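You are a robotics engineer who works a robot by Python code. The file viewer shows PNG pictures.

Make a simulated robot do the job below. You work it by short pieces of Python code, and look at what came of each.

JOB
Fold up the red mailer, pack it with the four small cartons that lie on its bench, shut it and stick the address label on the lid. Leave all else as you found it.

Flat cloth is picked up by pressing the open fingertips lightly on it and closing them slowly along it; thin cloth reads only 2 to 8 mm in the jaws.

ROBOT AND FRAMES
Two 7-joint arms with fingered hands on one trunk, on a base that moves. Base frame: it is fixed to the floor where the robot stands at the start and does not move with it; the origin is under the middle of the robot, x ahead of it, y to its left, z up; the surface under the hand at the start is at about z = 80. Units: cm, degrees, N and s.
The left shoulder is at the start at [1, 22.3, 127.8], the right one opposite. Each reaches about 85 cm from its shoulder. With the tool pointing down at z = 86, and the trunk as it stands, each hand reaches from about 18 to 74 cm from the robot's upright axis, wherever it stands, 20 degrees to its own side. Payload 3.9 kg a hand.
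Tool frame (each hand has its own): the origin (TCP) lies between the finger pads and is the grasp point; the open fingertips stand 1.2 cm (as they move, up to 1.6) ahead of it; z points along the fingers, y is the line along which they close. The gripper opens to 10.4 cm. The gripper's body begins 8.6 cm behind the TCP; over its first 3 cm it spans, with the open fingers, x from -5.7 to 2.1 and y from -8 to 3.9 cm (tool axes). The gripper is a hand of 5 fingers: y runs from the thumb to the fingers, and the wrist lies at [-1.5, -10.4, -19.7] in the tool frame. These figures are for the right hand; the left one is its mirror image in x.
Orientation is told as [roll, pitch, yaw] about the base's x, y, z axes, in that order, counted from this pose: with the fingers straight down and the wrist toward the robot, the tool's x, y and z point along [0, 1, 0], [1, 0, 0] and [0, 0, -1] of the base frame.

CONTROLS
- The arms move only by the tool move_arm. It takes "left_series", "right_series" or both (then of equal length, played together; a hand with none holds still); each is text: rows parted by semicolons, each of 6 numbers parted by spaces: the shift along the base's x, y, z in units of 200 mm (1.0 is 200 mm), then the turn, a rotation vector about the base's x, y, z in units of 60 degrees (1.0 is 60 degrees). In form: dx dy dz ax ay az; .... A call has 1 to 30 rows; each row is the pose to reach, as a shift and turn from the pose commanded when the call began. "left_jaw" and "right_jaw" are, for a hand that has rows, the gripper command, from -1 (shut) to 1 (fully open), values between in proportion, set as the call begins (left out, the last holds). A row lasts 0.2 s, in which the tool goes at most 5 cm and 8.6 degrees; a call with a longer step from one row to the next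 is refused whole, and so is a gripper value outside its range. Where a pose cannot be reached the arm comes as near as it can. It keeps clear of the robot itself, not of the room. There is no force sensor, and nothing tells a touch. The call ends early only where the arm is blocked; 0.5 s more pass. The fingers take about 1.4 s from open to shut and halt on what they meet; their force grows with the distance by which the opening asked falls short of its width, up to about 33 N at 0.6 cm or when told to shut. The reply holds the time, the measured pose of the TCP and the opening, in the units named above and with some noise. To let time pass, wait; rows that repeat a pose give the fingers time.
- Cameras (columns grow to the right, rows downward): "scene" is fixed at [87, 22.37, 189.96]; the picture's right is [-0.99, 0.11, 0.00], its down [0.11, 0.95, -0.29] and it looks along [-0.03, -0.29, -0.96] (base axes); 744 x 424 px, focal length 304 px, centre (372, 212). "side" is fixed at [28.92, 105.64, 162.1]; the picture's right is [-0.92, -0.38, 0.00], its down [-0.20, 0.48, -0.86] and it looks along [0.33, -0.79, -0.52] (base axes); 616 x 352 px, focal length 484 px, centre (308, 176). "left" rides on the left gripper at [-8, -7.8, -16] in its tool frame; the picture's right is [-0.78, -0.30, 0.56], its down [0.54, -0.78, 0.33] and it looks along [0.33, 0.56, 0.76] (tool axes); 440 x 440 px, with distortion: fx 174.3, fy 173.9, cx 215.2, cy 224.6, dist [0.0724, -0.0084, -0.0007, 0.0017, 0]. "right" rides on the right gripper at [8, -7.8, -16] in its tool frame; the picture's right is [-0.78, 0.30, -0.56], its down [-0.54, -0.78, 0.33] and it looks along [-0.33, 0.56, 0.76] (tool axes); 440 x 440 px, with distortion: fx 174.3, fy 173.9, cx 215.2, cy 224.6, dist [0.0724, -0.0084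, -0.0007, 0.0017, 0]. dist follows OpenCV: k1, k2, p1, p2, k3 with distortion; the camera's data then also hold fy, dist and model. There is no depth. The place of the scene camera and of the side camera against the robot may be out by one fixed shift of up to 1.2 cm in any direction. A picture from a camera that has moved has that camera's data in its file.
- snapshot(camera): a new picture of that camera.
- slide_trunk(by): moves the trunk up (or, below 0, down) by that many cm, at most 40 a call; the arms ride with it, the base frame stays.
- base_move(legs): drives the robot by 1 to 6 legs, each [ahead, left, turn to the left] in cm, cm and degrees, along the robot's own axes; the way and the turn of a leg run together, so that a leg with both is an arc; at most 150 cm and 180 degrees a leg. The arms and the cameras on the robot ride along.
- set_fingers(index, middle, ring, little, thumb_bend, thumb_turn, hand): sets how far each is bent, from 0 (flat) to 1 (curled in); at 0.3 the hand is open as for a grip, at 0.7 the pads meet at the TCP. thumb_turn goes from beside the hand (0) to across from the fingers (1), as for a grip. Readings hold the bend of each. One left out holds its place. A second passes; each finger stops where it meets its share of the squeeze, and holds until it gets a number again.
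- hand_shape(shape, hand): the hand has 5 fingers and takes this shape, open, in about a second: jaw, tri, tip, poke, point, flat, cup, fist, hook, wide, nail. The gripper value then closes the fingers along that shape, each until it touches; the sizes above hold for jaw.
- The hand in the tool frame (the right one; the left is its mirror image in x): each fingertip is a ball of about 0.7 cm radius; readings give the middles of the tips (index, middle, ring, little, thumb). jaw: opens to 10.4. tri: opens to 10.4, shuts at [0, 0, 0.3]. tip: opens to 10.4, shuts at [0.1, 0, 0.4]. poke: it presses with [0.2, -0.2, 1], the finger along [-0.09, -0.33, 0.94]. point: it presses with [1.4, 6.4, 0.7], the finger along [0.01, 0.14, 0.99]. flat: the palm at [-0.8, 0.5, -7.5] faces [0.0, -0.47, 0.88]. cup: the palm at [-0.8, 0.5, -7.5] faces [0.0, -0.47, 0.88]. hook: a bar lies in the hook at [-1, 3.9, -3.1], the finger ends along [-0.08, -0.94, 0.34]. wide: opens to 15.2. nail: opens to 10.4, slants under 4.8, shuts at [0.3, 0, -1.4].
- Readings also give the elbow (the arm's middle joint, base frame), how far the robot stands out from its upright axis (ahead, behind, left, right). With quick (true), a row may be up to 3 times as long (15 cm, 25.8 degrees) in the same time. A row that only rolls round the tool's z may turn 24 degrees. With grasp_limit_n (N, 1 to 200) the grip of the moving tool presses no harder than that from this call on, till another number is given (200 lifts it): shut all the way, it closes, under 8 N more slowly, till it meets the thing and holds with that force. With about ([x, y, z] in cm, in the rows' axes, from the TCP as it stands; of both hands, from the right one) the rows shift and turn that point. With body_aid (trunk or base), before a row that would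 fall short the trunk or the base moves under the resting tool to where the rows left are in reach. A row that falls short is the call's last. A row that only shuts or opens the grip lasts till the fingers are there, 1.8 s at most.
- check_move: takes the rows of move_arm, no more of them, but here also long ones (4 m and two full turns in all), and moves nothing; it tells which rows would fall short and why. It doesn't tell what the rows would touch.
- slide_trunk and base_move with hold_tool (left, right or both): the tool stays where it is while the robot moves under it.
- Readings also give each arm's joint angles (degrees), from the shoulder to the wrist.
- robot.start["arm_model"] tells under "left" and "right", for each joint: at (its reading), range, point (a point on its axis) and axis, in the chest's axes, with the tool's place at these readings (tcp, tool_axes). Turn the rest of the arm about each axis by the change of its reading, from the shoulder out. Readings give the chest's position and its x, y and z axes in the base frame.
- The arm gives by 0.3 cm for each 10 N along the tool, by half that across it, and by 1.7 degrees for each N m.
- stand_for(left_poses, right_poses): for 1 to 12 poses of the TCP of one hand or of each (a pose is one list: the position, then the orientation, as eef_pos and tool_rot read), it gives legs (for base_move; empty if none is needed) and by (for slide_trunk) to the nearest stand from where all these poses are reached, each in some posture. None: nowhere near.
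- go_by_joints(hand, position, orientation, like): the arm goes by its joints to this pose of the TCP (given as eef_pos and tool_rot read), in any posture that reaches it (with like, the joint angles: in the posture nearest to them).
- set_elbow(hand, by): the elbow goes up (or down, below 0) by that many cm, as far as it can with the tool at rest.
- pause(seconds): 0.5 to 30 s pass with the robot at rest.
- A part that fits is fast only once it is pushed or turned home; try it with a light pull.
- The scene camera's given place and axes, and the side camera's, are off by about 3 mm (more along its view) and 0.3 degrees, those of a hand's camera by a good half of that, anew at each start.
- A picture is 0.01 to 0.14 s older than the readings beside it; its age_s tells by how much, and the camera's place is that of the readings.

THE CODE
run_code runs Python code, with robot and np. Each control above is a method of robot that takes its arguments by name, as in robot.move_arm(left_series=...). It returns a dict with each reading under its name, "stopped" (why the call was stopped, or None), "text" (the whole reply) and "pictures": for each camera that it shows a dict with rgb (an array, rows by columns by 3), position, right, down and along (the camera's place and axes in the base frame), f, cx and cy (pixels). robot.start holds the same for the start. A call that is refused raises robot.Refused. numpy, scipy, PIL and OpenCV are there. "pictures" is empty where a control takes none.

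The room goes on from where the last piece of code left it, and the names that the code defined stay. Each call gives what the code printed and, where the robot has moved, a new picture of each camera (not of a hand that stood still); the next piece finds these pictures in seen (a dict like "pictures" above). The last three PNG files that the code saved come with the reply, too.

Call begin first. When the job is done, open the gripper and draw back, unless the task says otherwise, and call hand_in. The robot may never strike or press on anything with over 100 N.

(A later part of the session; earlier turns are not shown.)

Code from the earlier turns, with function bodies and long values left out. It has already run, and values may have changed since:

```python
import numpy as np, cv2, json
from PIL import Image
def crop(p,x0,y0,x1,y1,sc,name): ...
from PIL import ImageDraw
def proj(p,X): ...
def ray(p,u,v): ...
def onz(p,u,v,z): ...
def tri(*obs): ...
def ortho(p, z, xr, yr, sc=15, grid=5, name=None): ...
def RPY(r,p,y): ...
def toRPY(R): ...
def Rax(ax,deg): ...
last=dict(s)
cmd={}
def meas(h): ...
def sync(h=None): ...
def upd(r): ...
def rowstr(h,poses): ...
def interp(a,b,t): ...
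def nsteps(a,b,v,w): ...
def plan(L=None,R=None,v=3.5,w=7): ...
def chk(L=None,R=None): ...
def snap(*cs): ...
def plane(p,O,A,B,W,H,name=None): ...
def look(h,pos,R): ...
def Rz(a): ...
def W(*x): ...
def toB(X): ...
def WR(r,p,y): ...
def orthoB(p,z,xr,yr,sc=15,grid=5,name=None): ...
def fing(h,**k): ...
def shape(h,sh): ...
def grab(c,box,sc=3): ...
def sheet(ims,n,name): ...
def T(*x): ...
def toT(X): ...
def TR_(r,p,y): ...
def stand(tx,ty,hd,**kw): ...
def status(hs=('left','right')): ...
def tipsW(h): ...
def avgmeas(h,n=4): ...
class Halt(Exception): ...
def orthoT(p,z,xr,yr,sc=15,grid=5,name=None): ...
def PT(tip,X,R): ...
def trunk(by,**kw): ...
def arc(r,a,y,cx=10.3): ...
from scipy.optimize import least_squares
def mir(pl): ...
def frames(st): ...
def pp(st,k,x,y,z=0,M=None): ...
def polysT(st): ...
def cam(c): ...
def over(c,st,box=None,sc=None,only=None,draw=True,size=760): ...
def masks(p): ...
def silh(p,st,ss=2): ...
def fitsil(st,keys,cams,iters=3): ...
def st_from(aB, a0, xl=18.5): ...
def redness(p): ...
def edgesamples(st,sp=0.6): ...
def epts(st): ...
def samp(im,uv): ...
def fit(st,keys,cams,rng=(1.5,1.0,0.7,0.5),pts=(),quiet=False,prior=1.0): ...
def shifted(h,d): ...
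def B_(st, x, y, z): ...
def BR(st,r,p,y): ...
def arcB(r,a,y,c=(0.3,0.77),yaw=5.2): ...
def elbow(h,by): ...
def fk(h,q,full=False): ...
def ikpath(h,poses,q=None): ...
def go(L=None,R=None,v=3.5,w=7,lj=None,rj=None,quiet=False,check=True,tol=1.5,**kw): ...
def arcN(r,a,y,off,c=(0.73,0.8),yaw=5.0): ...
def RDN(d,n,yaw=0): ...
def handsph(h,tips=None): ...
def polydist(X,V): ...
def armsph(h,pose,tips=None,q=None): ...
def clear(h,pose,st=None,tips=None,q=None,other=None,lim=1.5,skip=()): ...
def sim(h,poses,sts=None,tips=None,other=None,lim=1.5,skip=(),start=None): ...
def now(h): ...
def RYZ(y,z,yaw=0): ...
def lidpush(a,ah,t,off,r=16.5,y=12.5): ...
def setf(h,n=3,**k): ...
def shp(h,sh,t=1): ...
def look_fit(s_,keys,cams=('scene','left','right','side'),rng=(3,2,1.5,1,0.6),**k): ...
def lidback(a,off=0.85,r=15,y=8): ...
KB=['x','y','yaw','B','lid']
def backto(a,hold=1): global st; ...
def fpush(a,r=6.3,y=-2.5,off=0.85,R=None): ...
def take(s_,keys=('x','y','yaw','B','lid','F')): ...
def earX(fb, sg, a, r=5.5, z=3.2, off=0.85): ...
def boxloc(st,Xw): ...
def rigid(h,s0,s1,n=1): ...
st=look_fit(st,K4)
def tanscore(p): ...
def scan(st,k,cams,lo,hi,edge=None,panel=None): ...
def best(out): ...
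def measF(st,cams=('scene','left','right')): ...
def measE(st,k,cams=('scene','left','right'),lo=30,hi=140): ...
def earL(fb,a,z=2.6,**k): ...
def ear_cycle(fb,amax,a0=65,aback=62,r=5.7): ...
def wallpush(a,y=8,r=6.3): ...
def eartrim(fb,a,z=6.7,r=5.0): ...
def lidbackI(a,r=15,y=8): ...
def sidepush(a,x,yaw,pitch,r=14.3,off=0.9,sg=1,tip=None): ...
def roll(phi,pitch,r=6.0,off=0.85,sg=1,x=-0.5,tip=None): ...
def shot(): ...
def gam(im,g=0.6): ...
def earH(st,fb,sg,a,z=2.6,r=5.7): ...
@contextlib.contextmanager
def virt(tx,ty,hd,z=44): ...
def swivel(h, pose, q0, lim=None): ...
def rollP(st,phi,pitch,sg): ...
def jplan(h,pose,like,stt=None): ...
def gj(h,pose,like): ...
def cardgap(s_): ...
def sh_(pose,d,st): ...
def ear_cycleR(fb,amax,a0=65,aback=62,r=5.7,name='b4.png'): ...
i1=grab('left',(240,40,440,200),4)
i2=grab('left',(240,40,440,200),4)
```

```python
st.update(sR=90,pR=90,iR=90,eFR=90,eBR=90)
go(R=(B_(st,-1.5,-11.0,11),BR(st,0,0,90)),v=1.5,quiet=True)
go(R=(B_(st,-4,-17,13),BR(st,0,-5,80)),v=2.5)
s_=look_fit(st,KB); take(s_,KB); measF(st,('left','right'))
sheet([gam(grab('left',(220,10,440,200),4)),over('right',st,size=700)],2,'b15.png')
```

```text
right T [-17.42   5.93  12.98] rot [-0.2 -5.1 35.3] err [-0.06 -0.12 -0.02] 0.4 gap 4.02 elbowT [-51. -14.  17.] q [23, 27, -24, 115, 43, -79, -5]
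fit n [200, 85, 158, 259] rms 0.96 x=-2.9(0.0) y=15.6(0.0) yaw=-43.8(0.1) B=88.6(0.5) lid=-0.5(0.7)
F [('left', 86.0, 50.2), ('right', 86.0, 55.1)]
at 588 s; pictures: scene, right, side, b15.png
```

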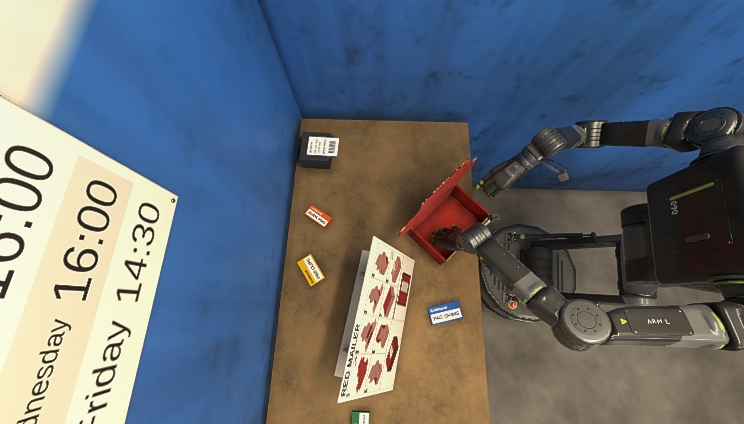

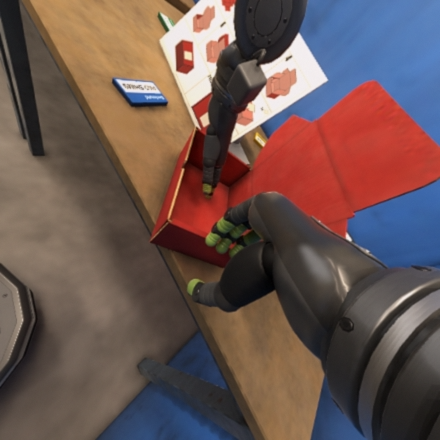

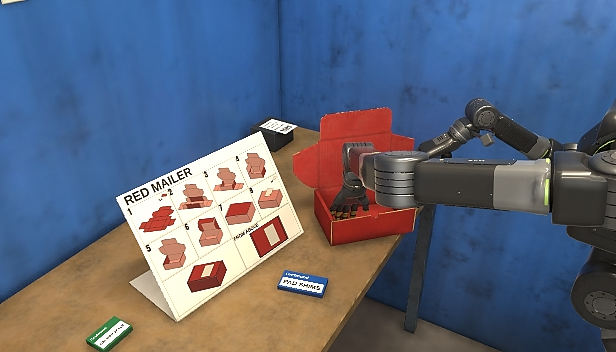

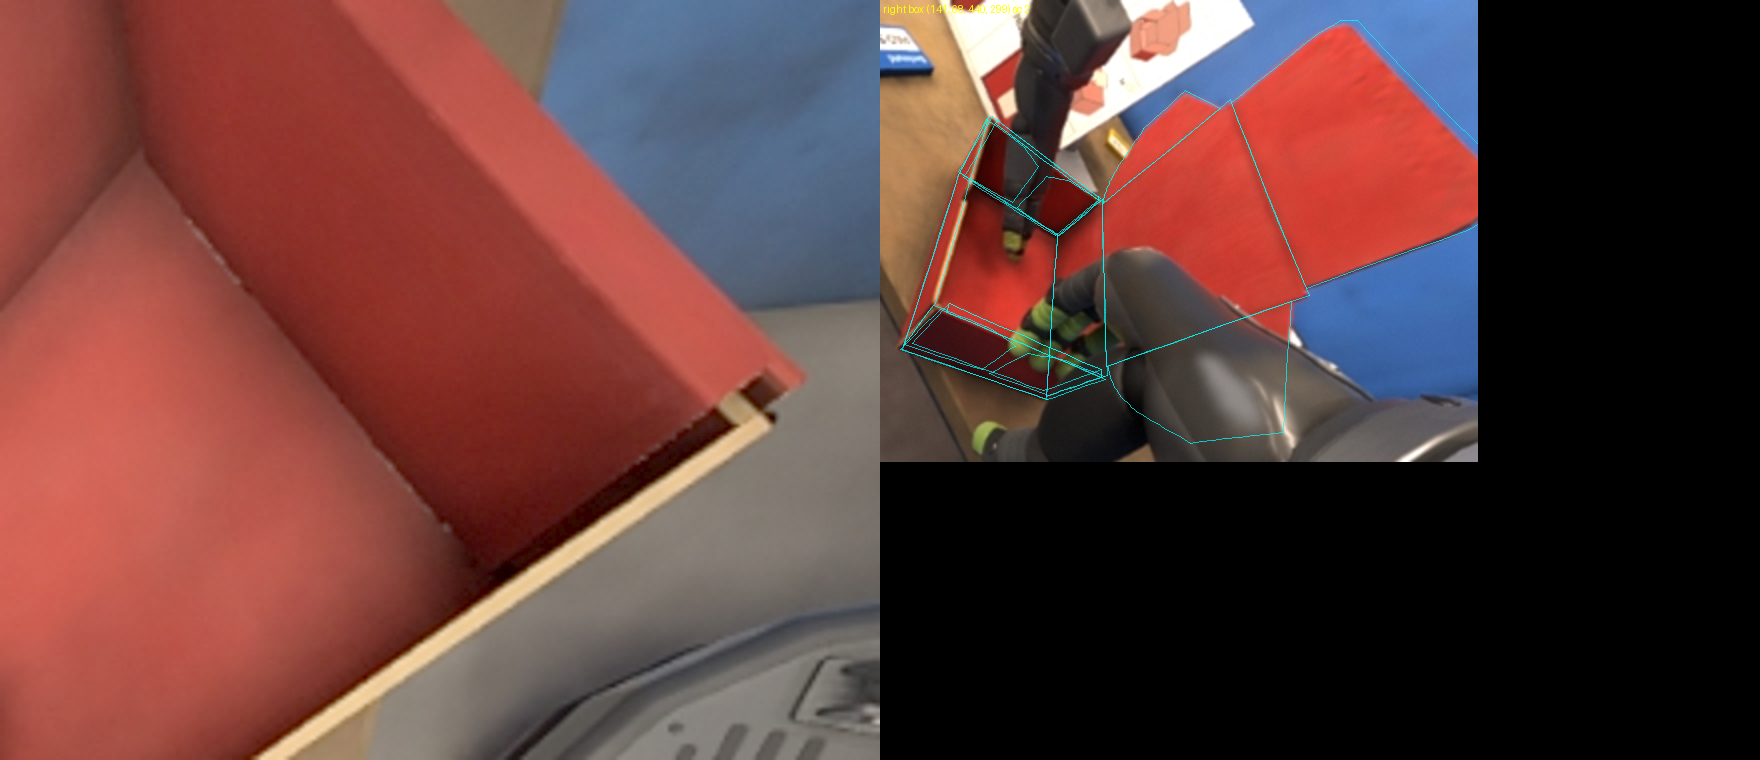

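```python
p=cmd['left']
go(L=[sh_(p,(0.8,0,2.2),st)],v=0.8,tol=3,quiet=True); go(L=[sh_(p,(0,0,13),st),sh_(p,(-6,0,17),st)],v=2.5)
s_=look_fit(st,KB); take(s_,KB)
print({k:v for k,v in robot.start.items() if k not in('pictures','arm_model','text')})
print(robot.start['text'][:1500])
def pl(X,R): return [float(x) for x in X]+[float(x) for x in toRPY(R)]
for nm,X in (('orange',(44.5,12.5,1)),('yellow',(45.5,33,1)),('green',(25,80,1))):
    for h in ('left','right'):
        for yw in (0,35):
            r=robot.stand_for(**{h+'_poses':[pl(T(*X),TR_(0,0,yw if h=='right' else -yw))]}); print(nm,h,yw,r['text'][:300].replace('\n',' | '))
```

```text
left T [-11.22  29.57  20.38] rot [  0.1  33.  -46.6] err [ 0.06 -0.19 -0.  ] 0.3 gap 0.0 elbowT [-24.  55.  46.] q [95, 29, -100, 85, 93, -79, 17]
fit n [212, 177, 163, 238] rms 0.92 x=-3.4(0.0) y=16.0(0.0) yaw=-43.4(0.1) B=86.7(0.4) lid=1.3(0.6)
{'stopped': None, 'time': 0.0, 'left_eef_pos': [55.24, -0.71, 106.37], 'left_tool_rot': [0.0, 0.0, 0.0], 'left_finger_gap': 10.37, 'left_shape': 'jaw', 'left_bend': [0.3, 0.3, 0.3, 0.3, 0.3, 0.97], 'left_fingertips': [[-0.55, 5.88, 0.31], [1.07, 5.84, 0.39], [2.74, 5.97, -0.07], [4.29, 5.7, -1.87], [0.0, -5.86, 0.17]], 'left_joint angles': [74.6, 13.1, -71.9, 86.5, 39.4, -88.4, 65.6], 'left_elbow': [32.13, 27.78, 119.82], 'right_eef_pos': [47.03, -39.71, 102.52], 'right_tool_rot': [0.3, 0.0, 0.0], 'right_finger_gap': 10.35, 'right_shape': 'jaw', 'right_bend': [0.3, 0.3, 0.3, 0.3, 0.3, 0.97], 'right_fingertips': [[0.54, 5.79, 0.32], [-1.13, 5.93, 0.38], [-2.83, 5.93, 0.03], [-4.25, 5.67, -1.96], [-0.03, -5.85, 0.19]], 'right_joint angles': [22.5, 30.3, 12.5, 107.4, 32.3, -96.7, -1.6], 'right_elbow': [13.59, -39.18, 102.42], 'trunk travel left (down, up)': [-39.1, 0.0], 'robot x, y, heading':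 [-0.07, -0.27, -0.1], 'stands out': [62.8, 30.0, 34.8, 46.6], 'chest position': [-2.85, 0.05, 127.79], 'chest axes': [[1.0, 0.0, -0.0009], [0.0, 1.0, 0.0007], [0.0009, -0.0007, 1.0]]}
time: 0.0
left_eef_pos: [55.24, -0.71, 106.37]
left_tool_rot: [0.0, 0.0, 0.0]
left_finger_gap: 10.37
left_shape: jaw
left_bend: [0.3, 0.3, 0.3, 0.3, 0.3, 0.97]
left_fingertips: [[-0.55, 5.88, 0.31], [1.07, 5.84, 0.39], [2.74, 5.97, -0.07], [4.29, 5.7, -1.87], [0.0, -5.86, 0.17]]
left_joint angles: [74.6, 13.1, -71.9, 86.5, 39.4, -88.4, 65.6]
left_elbow: [32.13, 27.78, 119.82]
right_eef_pos: [47.03, -39.71, 102.52]
right_tool_rot: [0.3, 0.0, 0.0]
right_finger_gap: 10.35
right_shape: jaw
right_bend: [0.3, 0.3, 0.3, 0.3, 0.3, 0.97]
right_fingertips: [[0.54, 5.79, 0.32], [-1.13, 5.93, 0.38], [-2.83, 5.93, 0.03], [-4.25, 5.67, -1.96], [-0.03, -5.85, 0.19]]
right_joint angles: [22.5, 30.3, 12.5, 107.4, 32.3, -96.7, -1.6]
right_elbow: [13.59, -39.18, 102.42]
trunk travel left (down, up): [-39.1, 0.0]
robot x, y, heading: [-0.07, -0.27, -0.1]
stands out: [62.8, 30.0, 34.8, 46.6]
chest position: [-2.85, 0.05, 127.79]
chest axes: [[1.0, 0.0, -0.0009], [0.0, 1.0, 0.0007], [0.0009, -0.0007, 1.0]]
orange left 0 legs: [[37.5, -7.5, 0.0], [0.0, 0.0, -15.0]] | by: -10.0
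orange left 35 legs: [[30.0, 0.0, 0.0], [0.0, 0.0, -30.0]] | by: -20.0
orange right 0 legs: [[37.5, 15.0, 0.0], [0.0, 0.0, 15.0]] | by: -10.0
orange right 35 legs: [[30.0, 15.0, 0.0], [0.0, 0.0, 30.0]] | by: -20.0
yellow left 0 legs: [[30.0, 0.0, 0.0], [0.0, 0.0, -15.0]] | by: -20.0
yellow left 35 legs: [[37.5, 0.0, 0.0], [0.0, 0.0, -15.0]] | by: -10.0
yellow right 0 legs: [[45.0, 22.5, 0.0], [0.0, 0.0, 15.0]] | by: 0.0
yellow right 35 legs: [[45.0, 30.0, 0.0], [0.0, 0.0, 15.0]] | by: 0.0
green left 0 legs: [[15.0, 15.0, 0.0]] | by: -30.0
green left 35 legs: [[22.5, 22.5, 0.0]] | by: -20.0
green right 0 legs: [[30.0, 45.0, 0.0], [0.0, 0.0, 15.0]] | by: -10.0
green right 35 legs: [[37.5, 45.0, 0.0], [0.0, 0.0, 15.0]] | by: 0.0
at 592 s; pictures: scene, left, side
```

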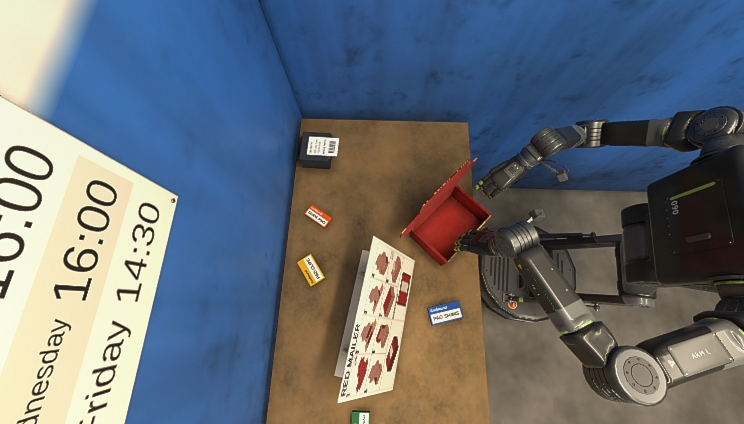

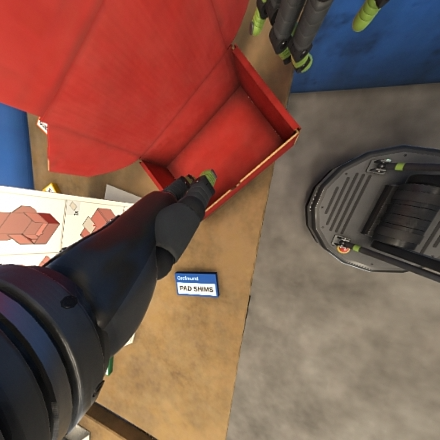

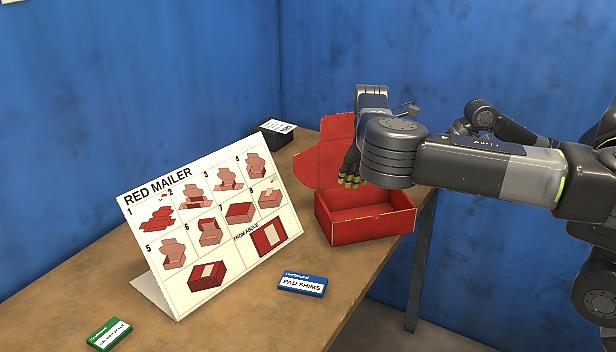

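```python
pk=(T(-32,-2,14),TR_(0,-10,20))
sim('right',[pk],st,other=now('left'))
go(R=pk); shp('right','jaw')
lp=(T(-16,42,17),TR_(0,5,-60))
sim('left',[lp],st)
go(L=lp); shp('left','jaw')
snap('scene','side','left')
def cview(c,X,r=8,size=480):
    p=cam(c); uv=proj(p,T(*X)); d=np.linalg.norm(T(*X)-p['position']); hw=int(r/d*p['f']*1.2)+4
    x0=int(np.clip(uv[0]-hw,0,p['rgb'].shape[1]-2*hw)); y0=int(np.clip(uv[1]-hw,0,p['rgb'].shape[0]-2*hw)); sc=size/(2*hw)
    im=Image.fromarray(p['rgb'][y0:y0+2*hw,x0:x0+2*hw]).resize((size,size),Image.BICUBIC)
    return im,(x0,y0,sc)
def cpts(c):
    x,y,yaw,L,W_,H=[c[k] for k in('x','y','yaw','L','W','H')]; z0=c.get('z',0)
    return np.array([np.array([x,y,z0])+Rz(yaw)@[a*L/2,b*W_/2,z] for z in(0,H) for a,b in((1,1),(1,-1),(-1,-1),(-1,1))])
CE=[(0,1),(1,2),(2,3),(3,0),(4,5),(5,6),(6,7),(7,4),(0,4),(1,5),(2,6),(3,7)]
def cover(c,cn,r=8,size=480,draw=True):
    im,(x0,y0,sc)=cview(c,(cn['x'],cn['y'],cn.get('z',0)+cn['H']/2),r,size); q=(proj(cam(c),T(cpts(cn)))-[x0,y0])*sc; d=ImageDraw.Draw(im,'RGBA')
    if draw:
        for a,b in CE: d.line([tuple(q[a]),tuple(q[b])],fill=(255,0,255,200))
        for i in range(8): d.text(tuple(q[i]),str(i),fill=(255,255,0,255))
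    d.text((3,3),'%s %d %d sc %.2f'%(c,x0,y0,sc),fill=(255,255,0,255)); return im
blue=dict(x=-2,y=46,yaw=-9,L=10.5,W=6.3,H=1.8)
sheet([cover(c,blue) for c in('scene','side','left')],3,'c1.png')
```

```text
0 q [-19, 42, 3, 144, 40, -67, 6] e0.01 el [-70. -19.  21.] 
5 rows; right hand would fall short: row 5 (row 5: joint 4 at its end (1 is at the shoulder); short by 0.4 cm and 0.0 degrees; the last pose is in reach with the trunk moved by -30.0 cm; with body_aid the robot looks for a place from which the rows are in reach)
right fingertips at the last pose, as now bent (base frame): [[28.3, -15.4, 94.0], [28.6, -17.1, 94.0], [29.0, -18.7, 94.4], [32.4, -19.5, 96.8], [23.0, -16.7, 93.1]]
Traceback (most recent call last):
  File "code118", line 3, in <module>
    go(R=pk); shp('right','jaw')
    ~~^^^^^^
  File "code28", line 20, in go
    print(N,'rows;',r['text']); raise Halt('not in reach')
                                ^^^^^^^^^^^^^^^^^^^^^^^^^^
Halt: not in reach
at 592 s; pictures: scene, side
```

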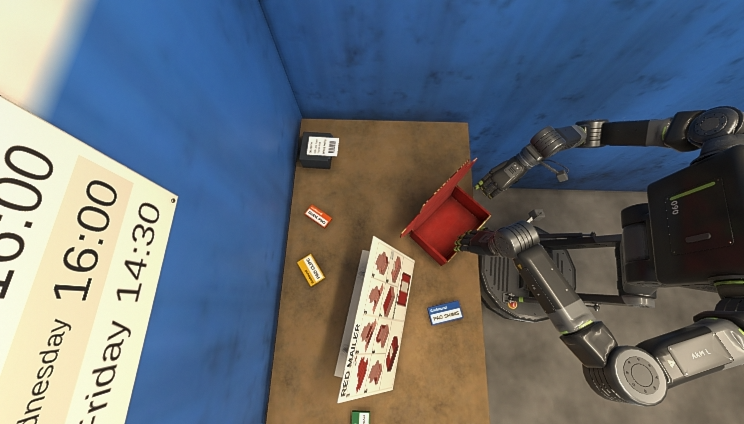

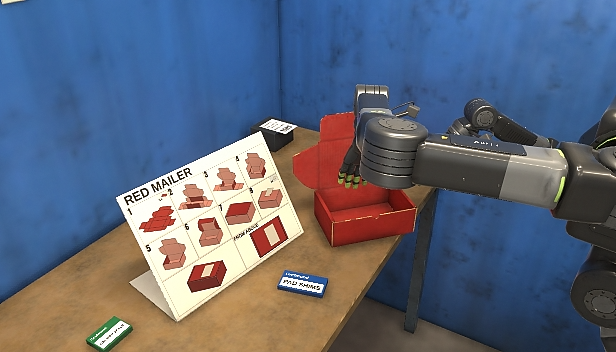

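```python
def cview(c,X,r=8,size=480):
    p=cam(c); uv=proj(p,T(*X)); d=np.linalg.norm(T(*X)-p['position']); hw=min(int(r/d*p['f']*1.2)+4,170)
    x0=int(np.clip(uv[0]-hw,0,p['rgb'].shape[1]-2*hw)); y0=int(np.clip(uv[1]-hw,0,p['rgb'].shape[0]-2*hw)); sc=size/(2*hw)
    im=Image.fromarray(p['rgb'][y0:y0+2*hw,x0:x0+2*hw]).resize((size,size),Image.BICUBIC)
    return im,(x0,y0,sc)
def cpts(c):
    x,y,yaw,L,W_,H=[c[k] for k in('x','y','yaw','L','W','H')]; z0=c.get('z',0)
    return np.array([np.array([x,y,z0])+Rz(yaw)@[a*L/2,b*W_/2,z] for z in(0,H) for a,b in((1,1),(1,-1),(-1,-1),(-1,1))])
CE=[(0,1),(1,2),(2,3),(3,0),(4,5),(5,6),(6,7),(7,4),(0,4),(1,5),(2,6),(3,7)]
CV={}
def cover(c,cn,r=8,size=480,draw=True):
    im,(x0,y0,sc)=cview(c,(cn['x'],cn['y'],cn.get('z',0)+cn['H']/2),r,size); q=(proj(cam(c),T(cpts(cn)))-[x0,y0])*sc; d=ImageDraw.Draw(im,'RGBA'); CV[c]=(cam(c),x0,y0,sc)
    if draw:
        for a,b in CE: d.line([tuple(q[a]),tuple(q[b])],fill=(255,0,255,200))
        for i in range(8): d.text(tuple(q[i]),str(i),fill=(255,255,0,255))
    d.text((3,3),'%s %d %d sc %.2f'%(c,x0,y0,sc),fill=(255,255,0,255)); return im
blue=dict(x=-2,y=46,yaw=-9,L=10.5,W=6.3,H=1.8)
pk=(T(-31,0,8),TR_(0,-18,20))
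sim('right',[(T(-27,1,12),TR_(0,-12,28)),pk],st,other=now('left'))
go(R=[(T(-27,1,12),TR_(0,-12,28)),pk]); shp('right','jaw')
lp=(T(-8,50,12),TR_(0,0,-75))
sim('left',[(T(-14,42,18),TR_(0,10,-60)),lp],st)
go(L=[(T(-14,42,18),TR_(0,10,-60))]); shp('left','jaw'); go(L=lp)
snap('scene','side','left')
sheet([cover(c,blue) for c in('scene','side','left')],3,'c1.png')
```

```text
0 q [-6, 39, -8, 134, 42, -65, -2] e0.00 el [-65. -18.  18.] 
1 q [-27, 34, -2, 136, 32, -47, -3] e0.00 el [-74. -15.  19.] 
  elbow y -17.4 pred -17.5;  elbow y -16.4 pred -16.7;right T [-30.88  -0.03   7.97] rot [  0.  -18.2  19.8] err [ 0.12 -0.03 -0.03] 0.3 gap 4.02 elbowT [-74. -14.  18.] q [-27, 32, -2, 136, 32, -48, -4]
right jaw [0.31, 0.3, 0.3, 0.31, 0.34, 0.97] [[0.61, 5.69, 0.35], [-1.14, 5.86, 0.36], [-2.8, 5.99, 0.03], [-4.28, 5.59, -1.75], [-0.02, -5.9, 0.08]]
0 q [90, 64, -99, 110, 90, -55, -7] e0.00 el [-35.  72.  44.] 
1 q [77, 64, -94, 83, 120, -52, -64] e0.00 el [-36.  72.  40.] 
left T [-13.84  41.92  18.05] rot [ -0.1   9.7 -60.3] err [ 0.16 -0.08  0.05] 0.4 gap 0.0 elbowT [-35.  72.  43.] q [89, 64, -98, 110, 90, -55, -8]
left jaw [0.33, 0.3, 0.3, 0.3, 0.34, 0.97] [[-0.65, 5.37, 0.38], [1.1, 5.89, 0.44], [2.86, 6.0, 0.0], [4.31, 5.71, -1.89], [-0.05, -5.98, 0.09]]
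left T [-7.89 50.11 11.93] rot [  0.   -0.1 -74.7] err [ 0.11  0.11 -0.07] 0.3 gap 9.73 elbowT [-36.  72.  40.] q [74, 65, -90, 83, 119, -53, -63]
at 601 s; pictures: scene, right, left, side, c1.png
```

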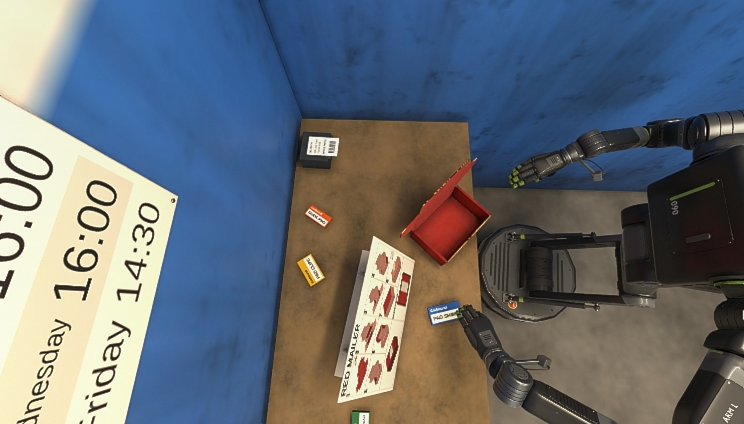

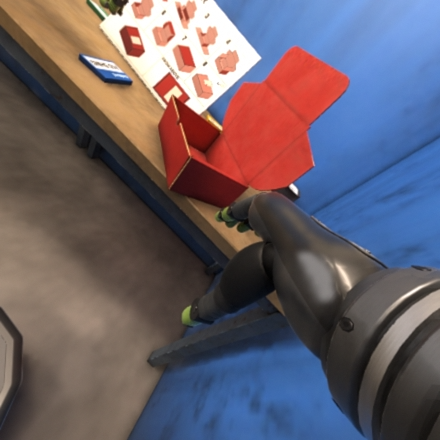

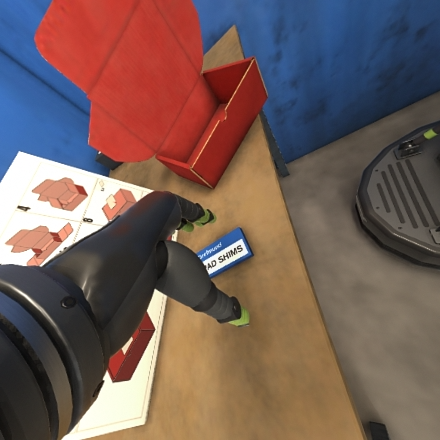

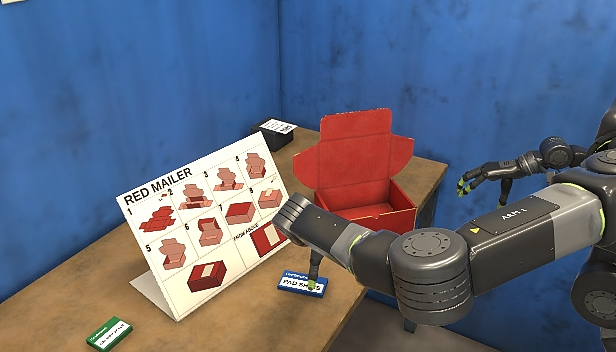

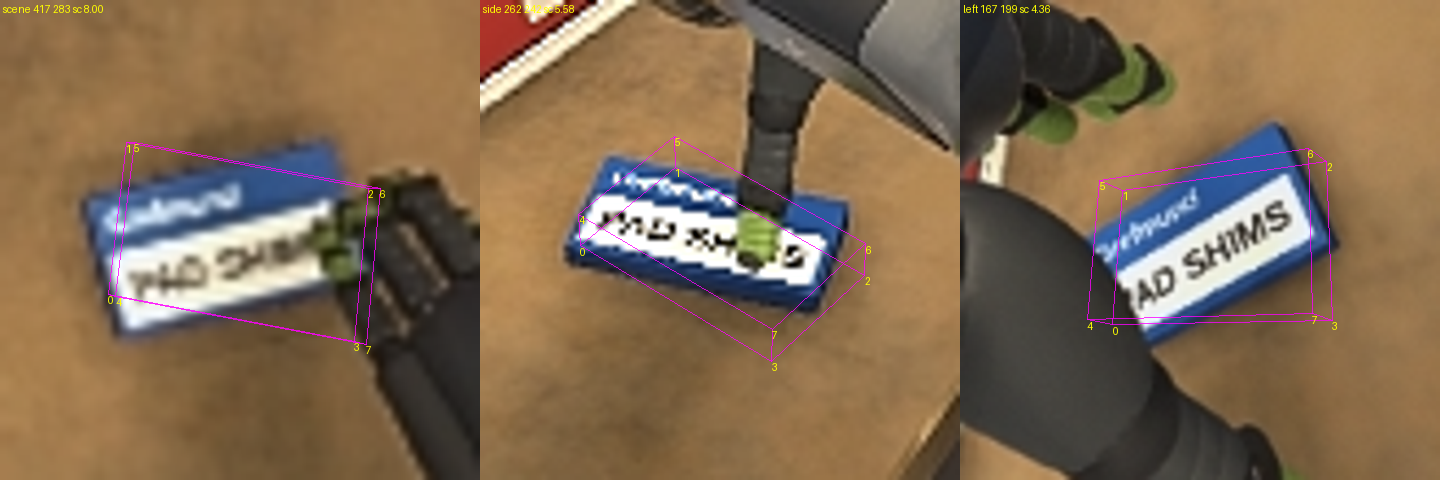

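```python
def cfit(cn,obs,keys=('x','y','yaw','L','W','H')):
    def res(v):
        c=dict(cn); c.update(zip(keys,v)); P_=T(cpts(c)); r=[]
        for cam_,i,u,vv in obs:
            p,x0,y0,sc=CV[cam_] if isinstance(cam_,str) else cam_
            d=np.linalg.norm(P_[i]-p['position'])/p['f']
            r+=list((proj(p,P_[i])-[x0+u/sc,y0+vv/sc])*d/(0.1+0.5*d))
        r+=[(c[k]-cn[k])/3 for k in keys if k in('L','W','H')]
        return r
    o=least_squares(res,[cn[k] for k in keys],loss='soft_l1'); cn.update({k:round(float(x),2) for k,x in zip(keys,o.x)}); print(cn,'rms %.2f'%np.sqrt(np.mean(o.fun**2)))
cfit(blue,[('scene',5,88,195),('scene',6,333,140),('scene',4,122,340),('side',5,130,155),('side',6,370,203),('side',3,337,315),('side',0,85,262),('left',6,312,122),('left',3,380,245),('left',2,325,130)])
sheet([cover(c,blue) for c in('scene','side','left','right')],4,'c2.png')
```

```text
{'x': -1.3, 'y': 45.74, 'yaw': 13.27, 'L': 11.07, 'W': 5.55, 'H': 1.51} rms 0.69
at 601 s; pictures: c2.png
```

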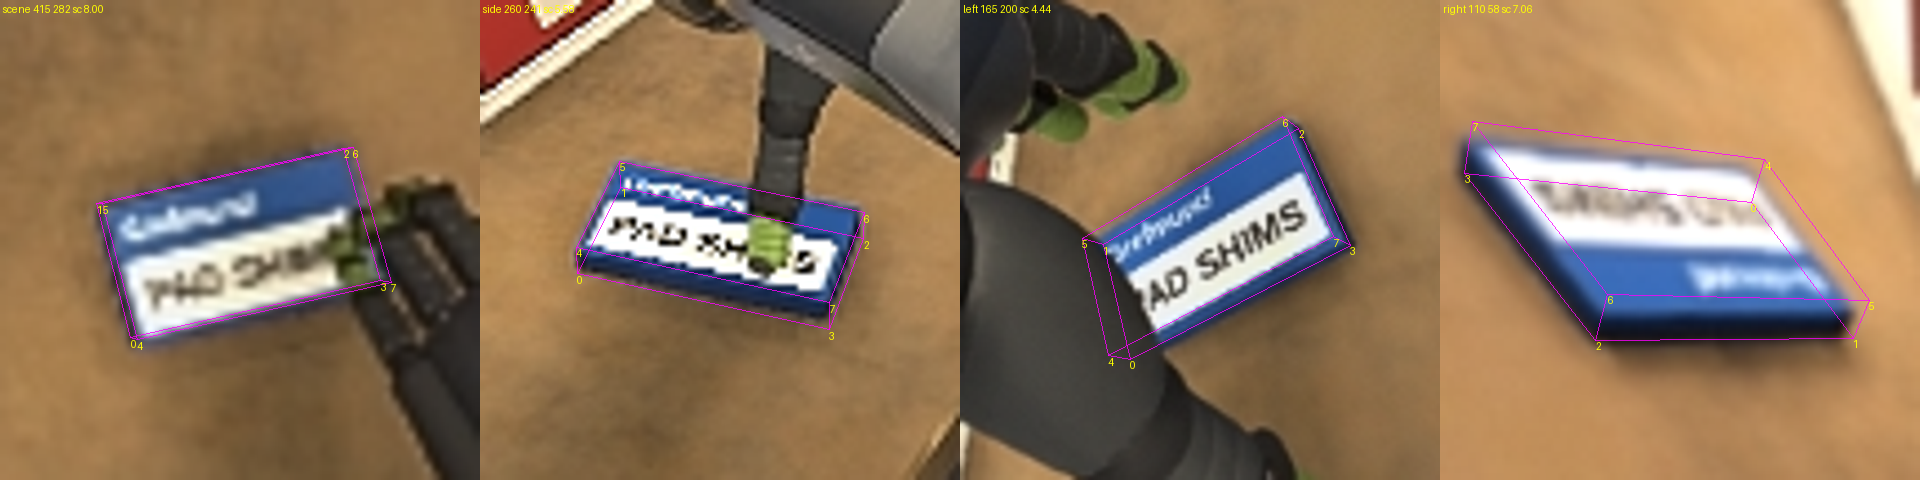

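```python
blue.update(x=-1.2,y=45.8,yaw=14,L=10.8,W=5.8,H=1.4)
stand(-50,30,-25,hold_tool='left'); status()
def cgrasp(cn,h,z,dx=0,flip=False):
    yw=cn['yaw']+(-90 if h=='left' else 90)+(180 if flip else 0); R=TR_(0,0,yw)
    return (T(cn['x'],cn['y'],z)+R@np.array([(-0.4 if h=='left' else 0.4)+dx,0,0]),R)
JT={h:np.array(last[h+'_fingertips']) for h in('left','right')}
def jtips(h,gap):
    t=np.array([[0.6,0,0.35],[-1.1,0,0.4],[-2.75,0.05,0],[-4.25,0,-1.6],[0,0,0.2]]); t[:4,1]+=gap/2+0.7; t[4,1]-=gap/2+0.7
    return t*([-1,1,1] if h=='left' else [1,1,1])
def bplace(h,x,y,z,yw):
    R=BR(st,0,0,yw); return (B_(st,x,y,z)+R@np.array([(-0.4 if h=='left' else 0.4),0,0]),R)
seq=[cgrasp(blue,'left',6),cgrasp(blue,'left',1.3),cgrasp(blue,'left',13),(T(-7,30,14),TR_(0,0,-105)),bplace('left',0.3,4,12,-90),bplace('left',0.3,4,1.6,-90)]
sim('left',seq,st,tips=jtips('left',7.5),other=now('right'),lim=2); chk(L=seq)
```

```text
stop None robot at T [-50.28  29.82] -25.499999999999996 out [38.7, 33.3, 61.5, 47.2]
left T [-7.8  49.96 11.92] rot [  0.    0.  -75.2] err [0. 0. 0.] 0.0 gap 9.73 elbowT [-28.  80.  44.] q [72, 98, -99, 121, 104, -34, -42]
right T [-30.15  -0.8    7.98] rot [ -0.1 -18.1   2.5] err [0. 0. 0.] 0.0 gap 9.66 elbowT [-76.  -2.  19.] q [-27, 33, -2, 136, 32, -48, -4]
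0 q [69, 80, -101, 105, 106, -29, -44] e0.00 el [-20.  76.  41.] 
1 q [64, 76, -102, 99, 111, -23, -51] e0.00 el [-19.  75.  39.] table:midT 0.1,idxT 0.2,thT 0.3
2 q [78, 85, -98, 111, 104, -39, -38] e0.00 el [-22.  77.  43.] 
3 q [80, 61, -96, 110, 104, -47, -41] e0.00 el [-12.  68.  41.] 
4 q [78, 30, -91, 68, 120, -70, -80] e0.00 el [-8. 51. 38.] 
5 q [68, 24, -92, 55, 119, -65, -91] e0.00 el [-9. 48. 32.] table:midT 0.4,idxT 0.5,thT 0.6 | base:midT 0.2,idxT 0.3,thT 0.3 | pL:th1 1.9 | iL:thT 1.9,th1 1.9,th2 2.0
every row is in reach
left fingertips at the last pose, as now bent (base frame): [[55.5, -2.9, 81.3], [56.3, -4.4, 81.3], [57.3, -5.8, 81.7], [58.5, -6.8, 83.6], [64.9, 3.9, 81.6]]
at 609 s; pictures: scene, right, side
```

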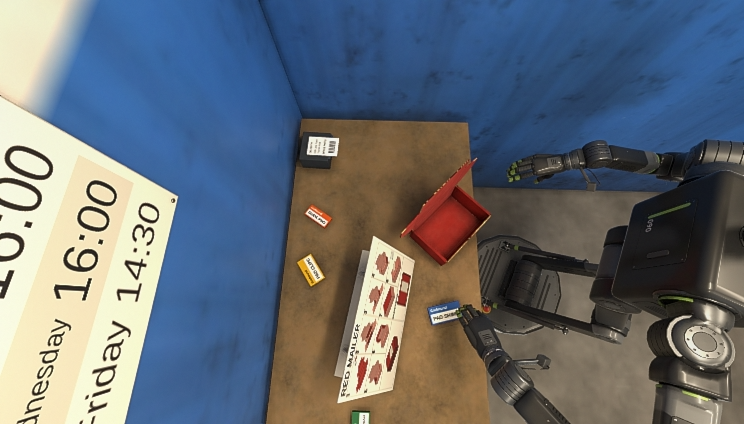

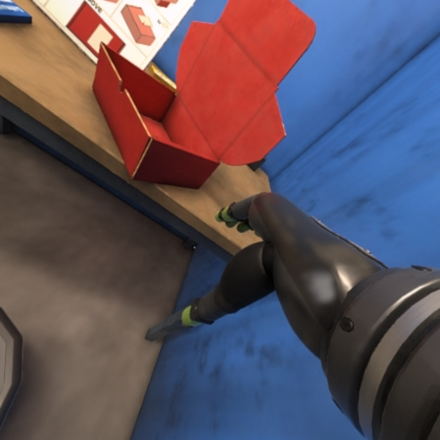

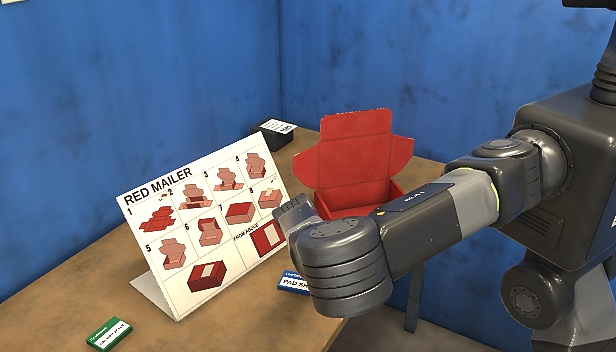

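```python
go(L=cgrasp(blue,'left',6),lj=0.65,quiet=True); go(L=cgrasp(blue,'left',1.35),v=1.2)
snap('left'); i1=cover('left',blue,r=8)
go(L=[cmd['left']]*2,lj=-1,grasp_limit_n=15,quiet=True); upd(robot.pause(seconds=0.5)); status(['left']); print(last['left_fingertips'],toT(tipsW('left')))
snap('left'); i2=cover('left',blue,r=8)
go(L=cgrasp(blue,'left',5),v=1.2); snap('left','side')
sheet([i1,i2,cover('left',dict(blue,z=3.65),r=8)],3,'c3.png')
```

```text
left T [-1.69 45.59  1.31] rot [  0.1  -0.1 -75.7] err [-0.11 -0.11 -0.04] 0.3 gap 8.72 elbowT [-19.  75.  39.] q [62, 76, -100, 99, 110, -23, -50]
left T [-1.72 45.68  1.5 ] rot [  0.2  -0.2 -75.7] err [-0.13 -0.02  0.15] 0.4 gap 6.21 elbowT [-19.  75.  39.] q [62, 76, -100, 99, 110, -23, -50]
[[-0.54, 4.06, 0.61], [1.23, 3.72, 0.44], [2.86, 3.66, -0.01], [4.05, 3.66, -1.07], [-0.23, -2.97, 0.24]] [[-1.23 41.61  0.9 ]
 [ 0.4  42.38  1.08]
 [ 1.96 42.84  1.53]
 [ 3.11 43.14  2.6 ]
 [-2.67 48.5   1.25]]
left T [-1.69 45.72  5.02] rot [  0.2  -0.1 -75.6] err [-0.1   0.02  0.02] 0.5 gap 6.14 elbowT [-19.  76.  40.] q [65, 80, -98, 104, 106, -28, -45]
at 618 s; pictures: scene, left, side, c3.png
```

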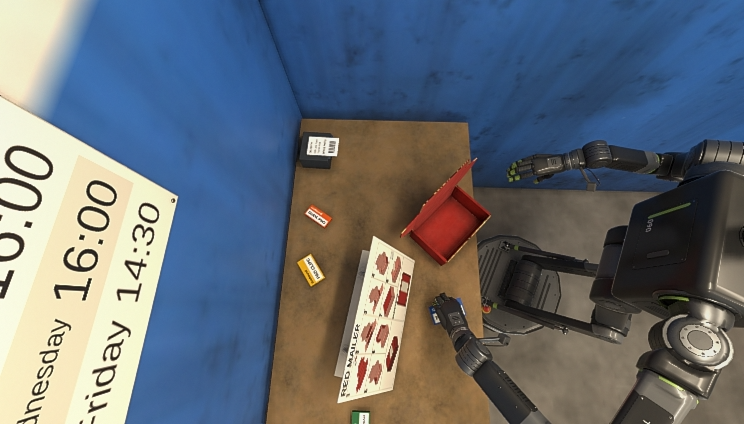

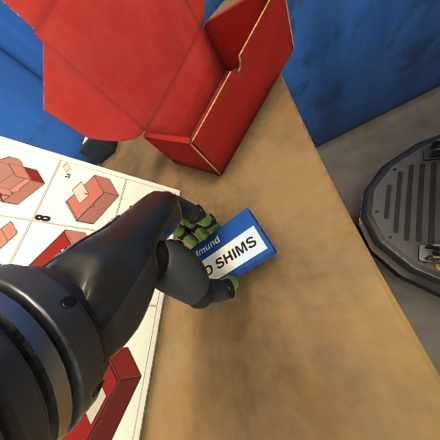

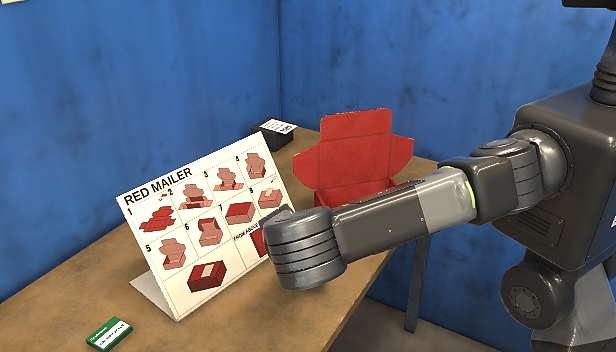

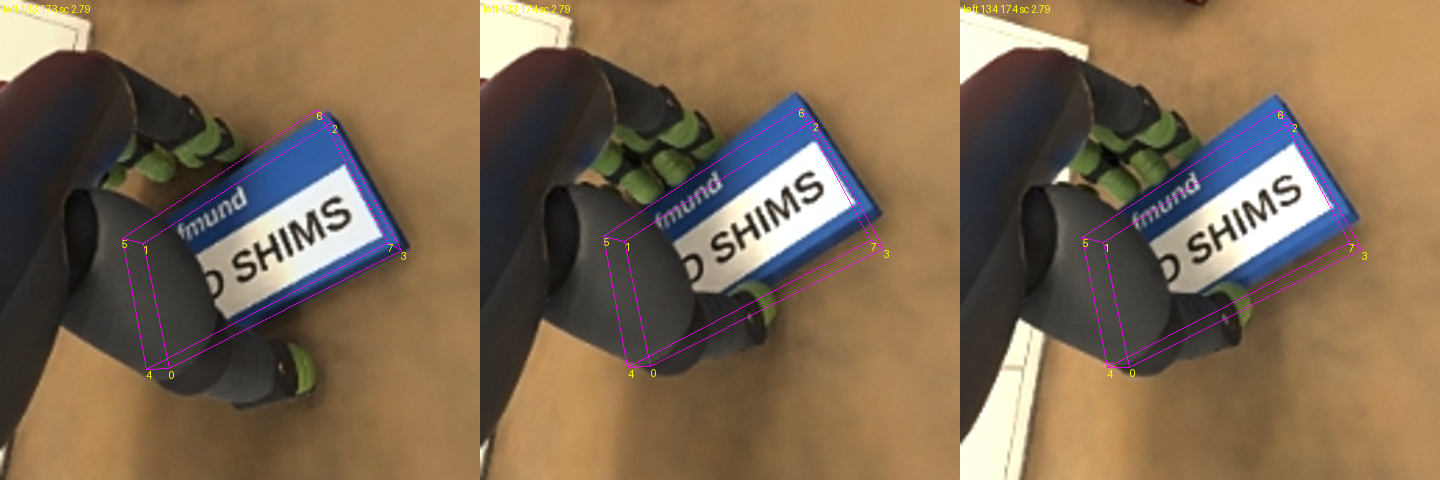

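```python
go(L=[cgrasp(blue,'left',13),(T(-7,30,14),TR_(0,0,-105)),bplace('left',0.2,4.5,12,-93)],v=2.2,w=6)
s_=look_fit(st,KB); 
go(L=bplace('left',0.2,4.5,7,-93),v=1.2)
snap('left','scene','right')
sheet([over('left',st,size=600,only=['base','F','B','iL','iR']),over('scene',st,size=600,only=['base','F','B','iL','iR'])],2,'c4.png')
```

```text
left T [-0.38 19.35 11.98] rot [   0.2    0.2 -136.5] err [ 0.06 -0.1  -0.02] 0.3 gap 6.17 elbowT [-8. 51. 37.] q [77, 30, -89, 66, 119, -73, -83]
fit n [131, 186, 188, 224] rms 0.96 x=-3.1(0.0) y=16.0(0.0) yaw=-43.1(0.1) B=88.7(0.5) lid=-0.6(0.7)
left T [-0.46 19.31  7.15] rot [   0.2    0.2 -136.4] err [-0.02 -0.14  0.15] 0.3 gap 6.17 elbowT [-8. 50. 35.] q [72, 28, -90, 61, 118, -70, -88]
at 627 s; pictures: scene, left, side, c4.png
```

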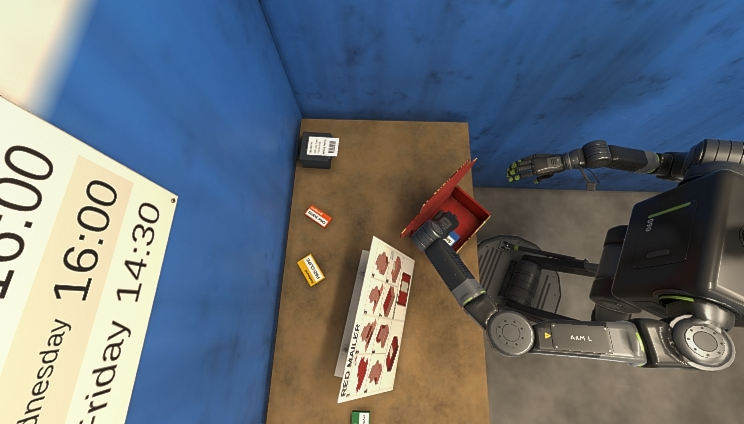

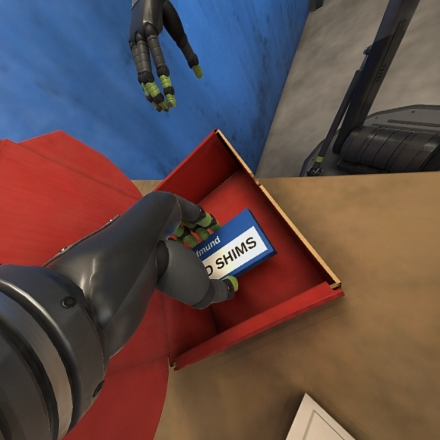

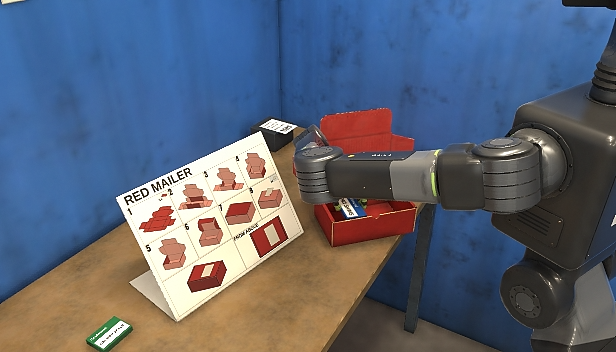

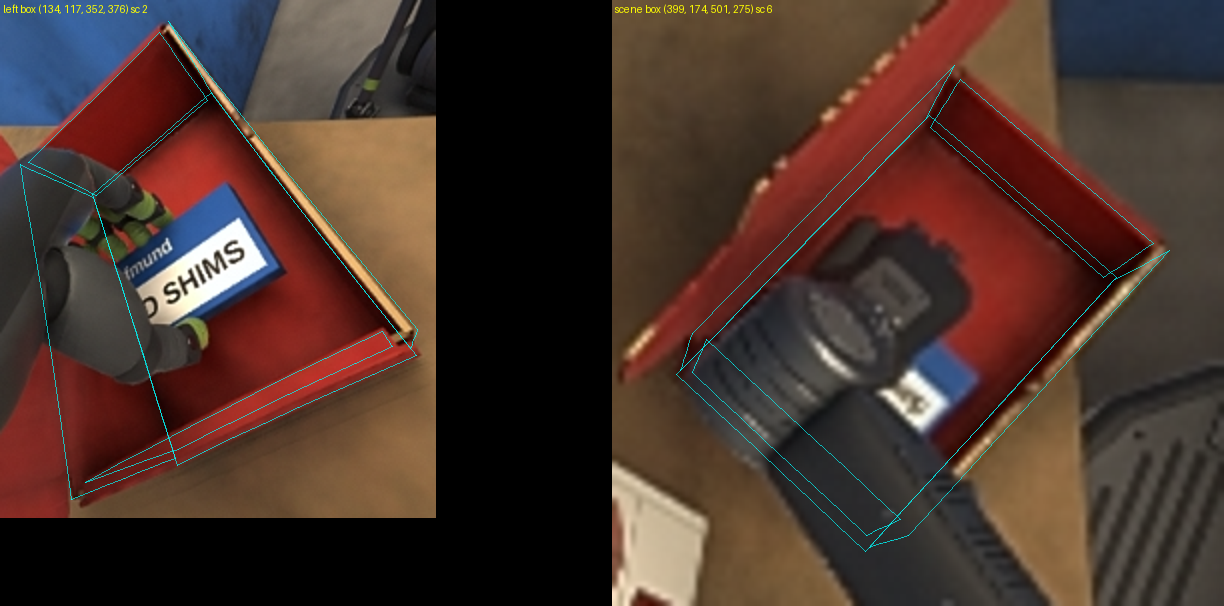

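```python
go(L=bplace('left',0.3,4.5,1.75,-93),v=1.0)
go(L=[cmd['left']]*2,lj=0.5); print(last['left_fingertips'])
go(L=bplace('left',0.3,4.5,12,-93),v=1.5)
s_=look_fit(st,KB); take(s_,KB)
def inbox(cn,x,y,yaw,z): 
    X=toT(B_(st,x,y,0)); return dict(cn,x=X[0],y=X[1],yaw=st['yaw']+yaw,z=z)
sheet([cover(c,inbox(blue,0.3,4,0,0.3),r=12,size=600) for c in('left','scene')],2,'c5.png')
```

```text
left T [-0.41 19.28  1.76] rot [   0.2    0.2 -136.4] err [-0.04 -0.1   0.01] 0.3 gap 6.17 elbowT [-9. 48. 32.] q [67, 24, -89, 53, 117, -69, -94]
left T [-0.4  19.3   1.75] rot [   0.2    0.2 -136.4] err [-0.04 -0.08  0.  ] 0.3 gap 8.19 elbowT [-9. 48. 32.] q [67, 24, -89, 53, 117, -69, -94]
[[-0.59, 5.2, 0.42], [1.02, 4.58, 0.36], [2.72, 4.62, 0.11], [4.3, 4.76, -1.47], [-0.06, -4.72, 0.26]]
left T [-0.42 19.24 12.07] rot [   0.     0.  -136.4] err [-0.05 -0.14  0.07] 0.0 gap 7.93 elbowT [-8. 51. 37.] q [77, 30, -90, 66, 120, -73, -84]
fit n [134, 182, 239, 205] rms 0.97 x=-3.2(0.0) y=15.9(0.0) yaw=-43.1(0.1) B=89.3(0.5) lid=-1.4(0.7)
at 635 s; pictures: scene, left, side, c5.png
```

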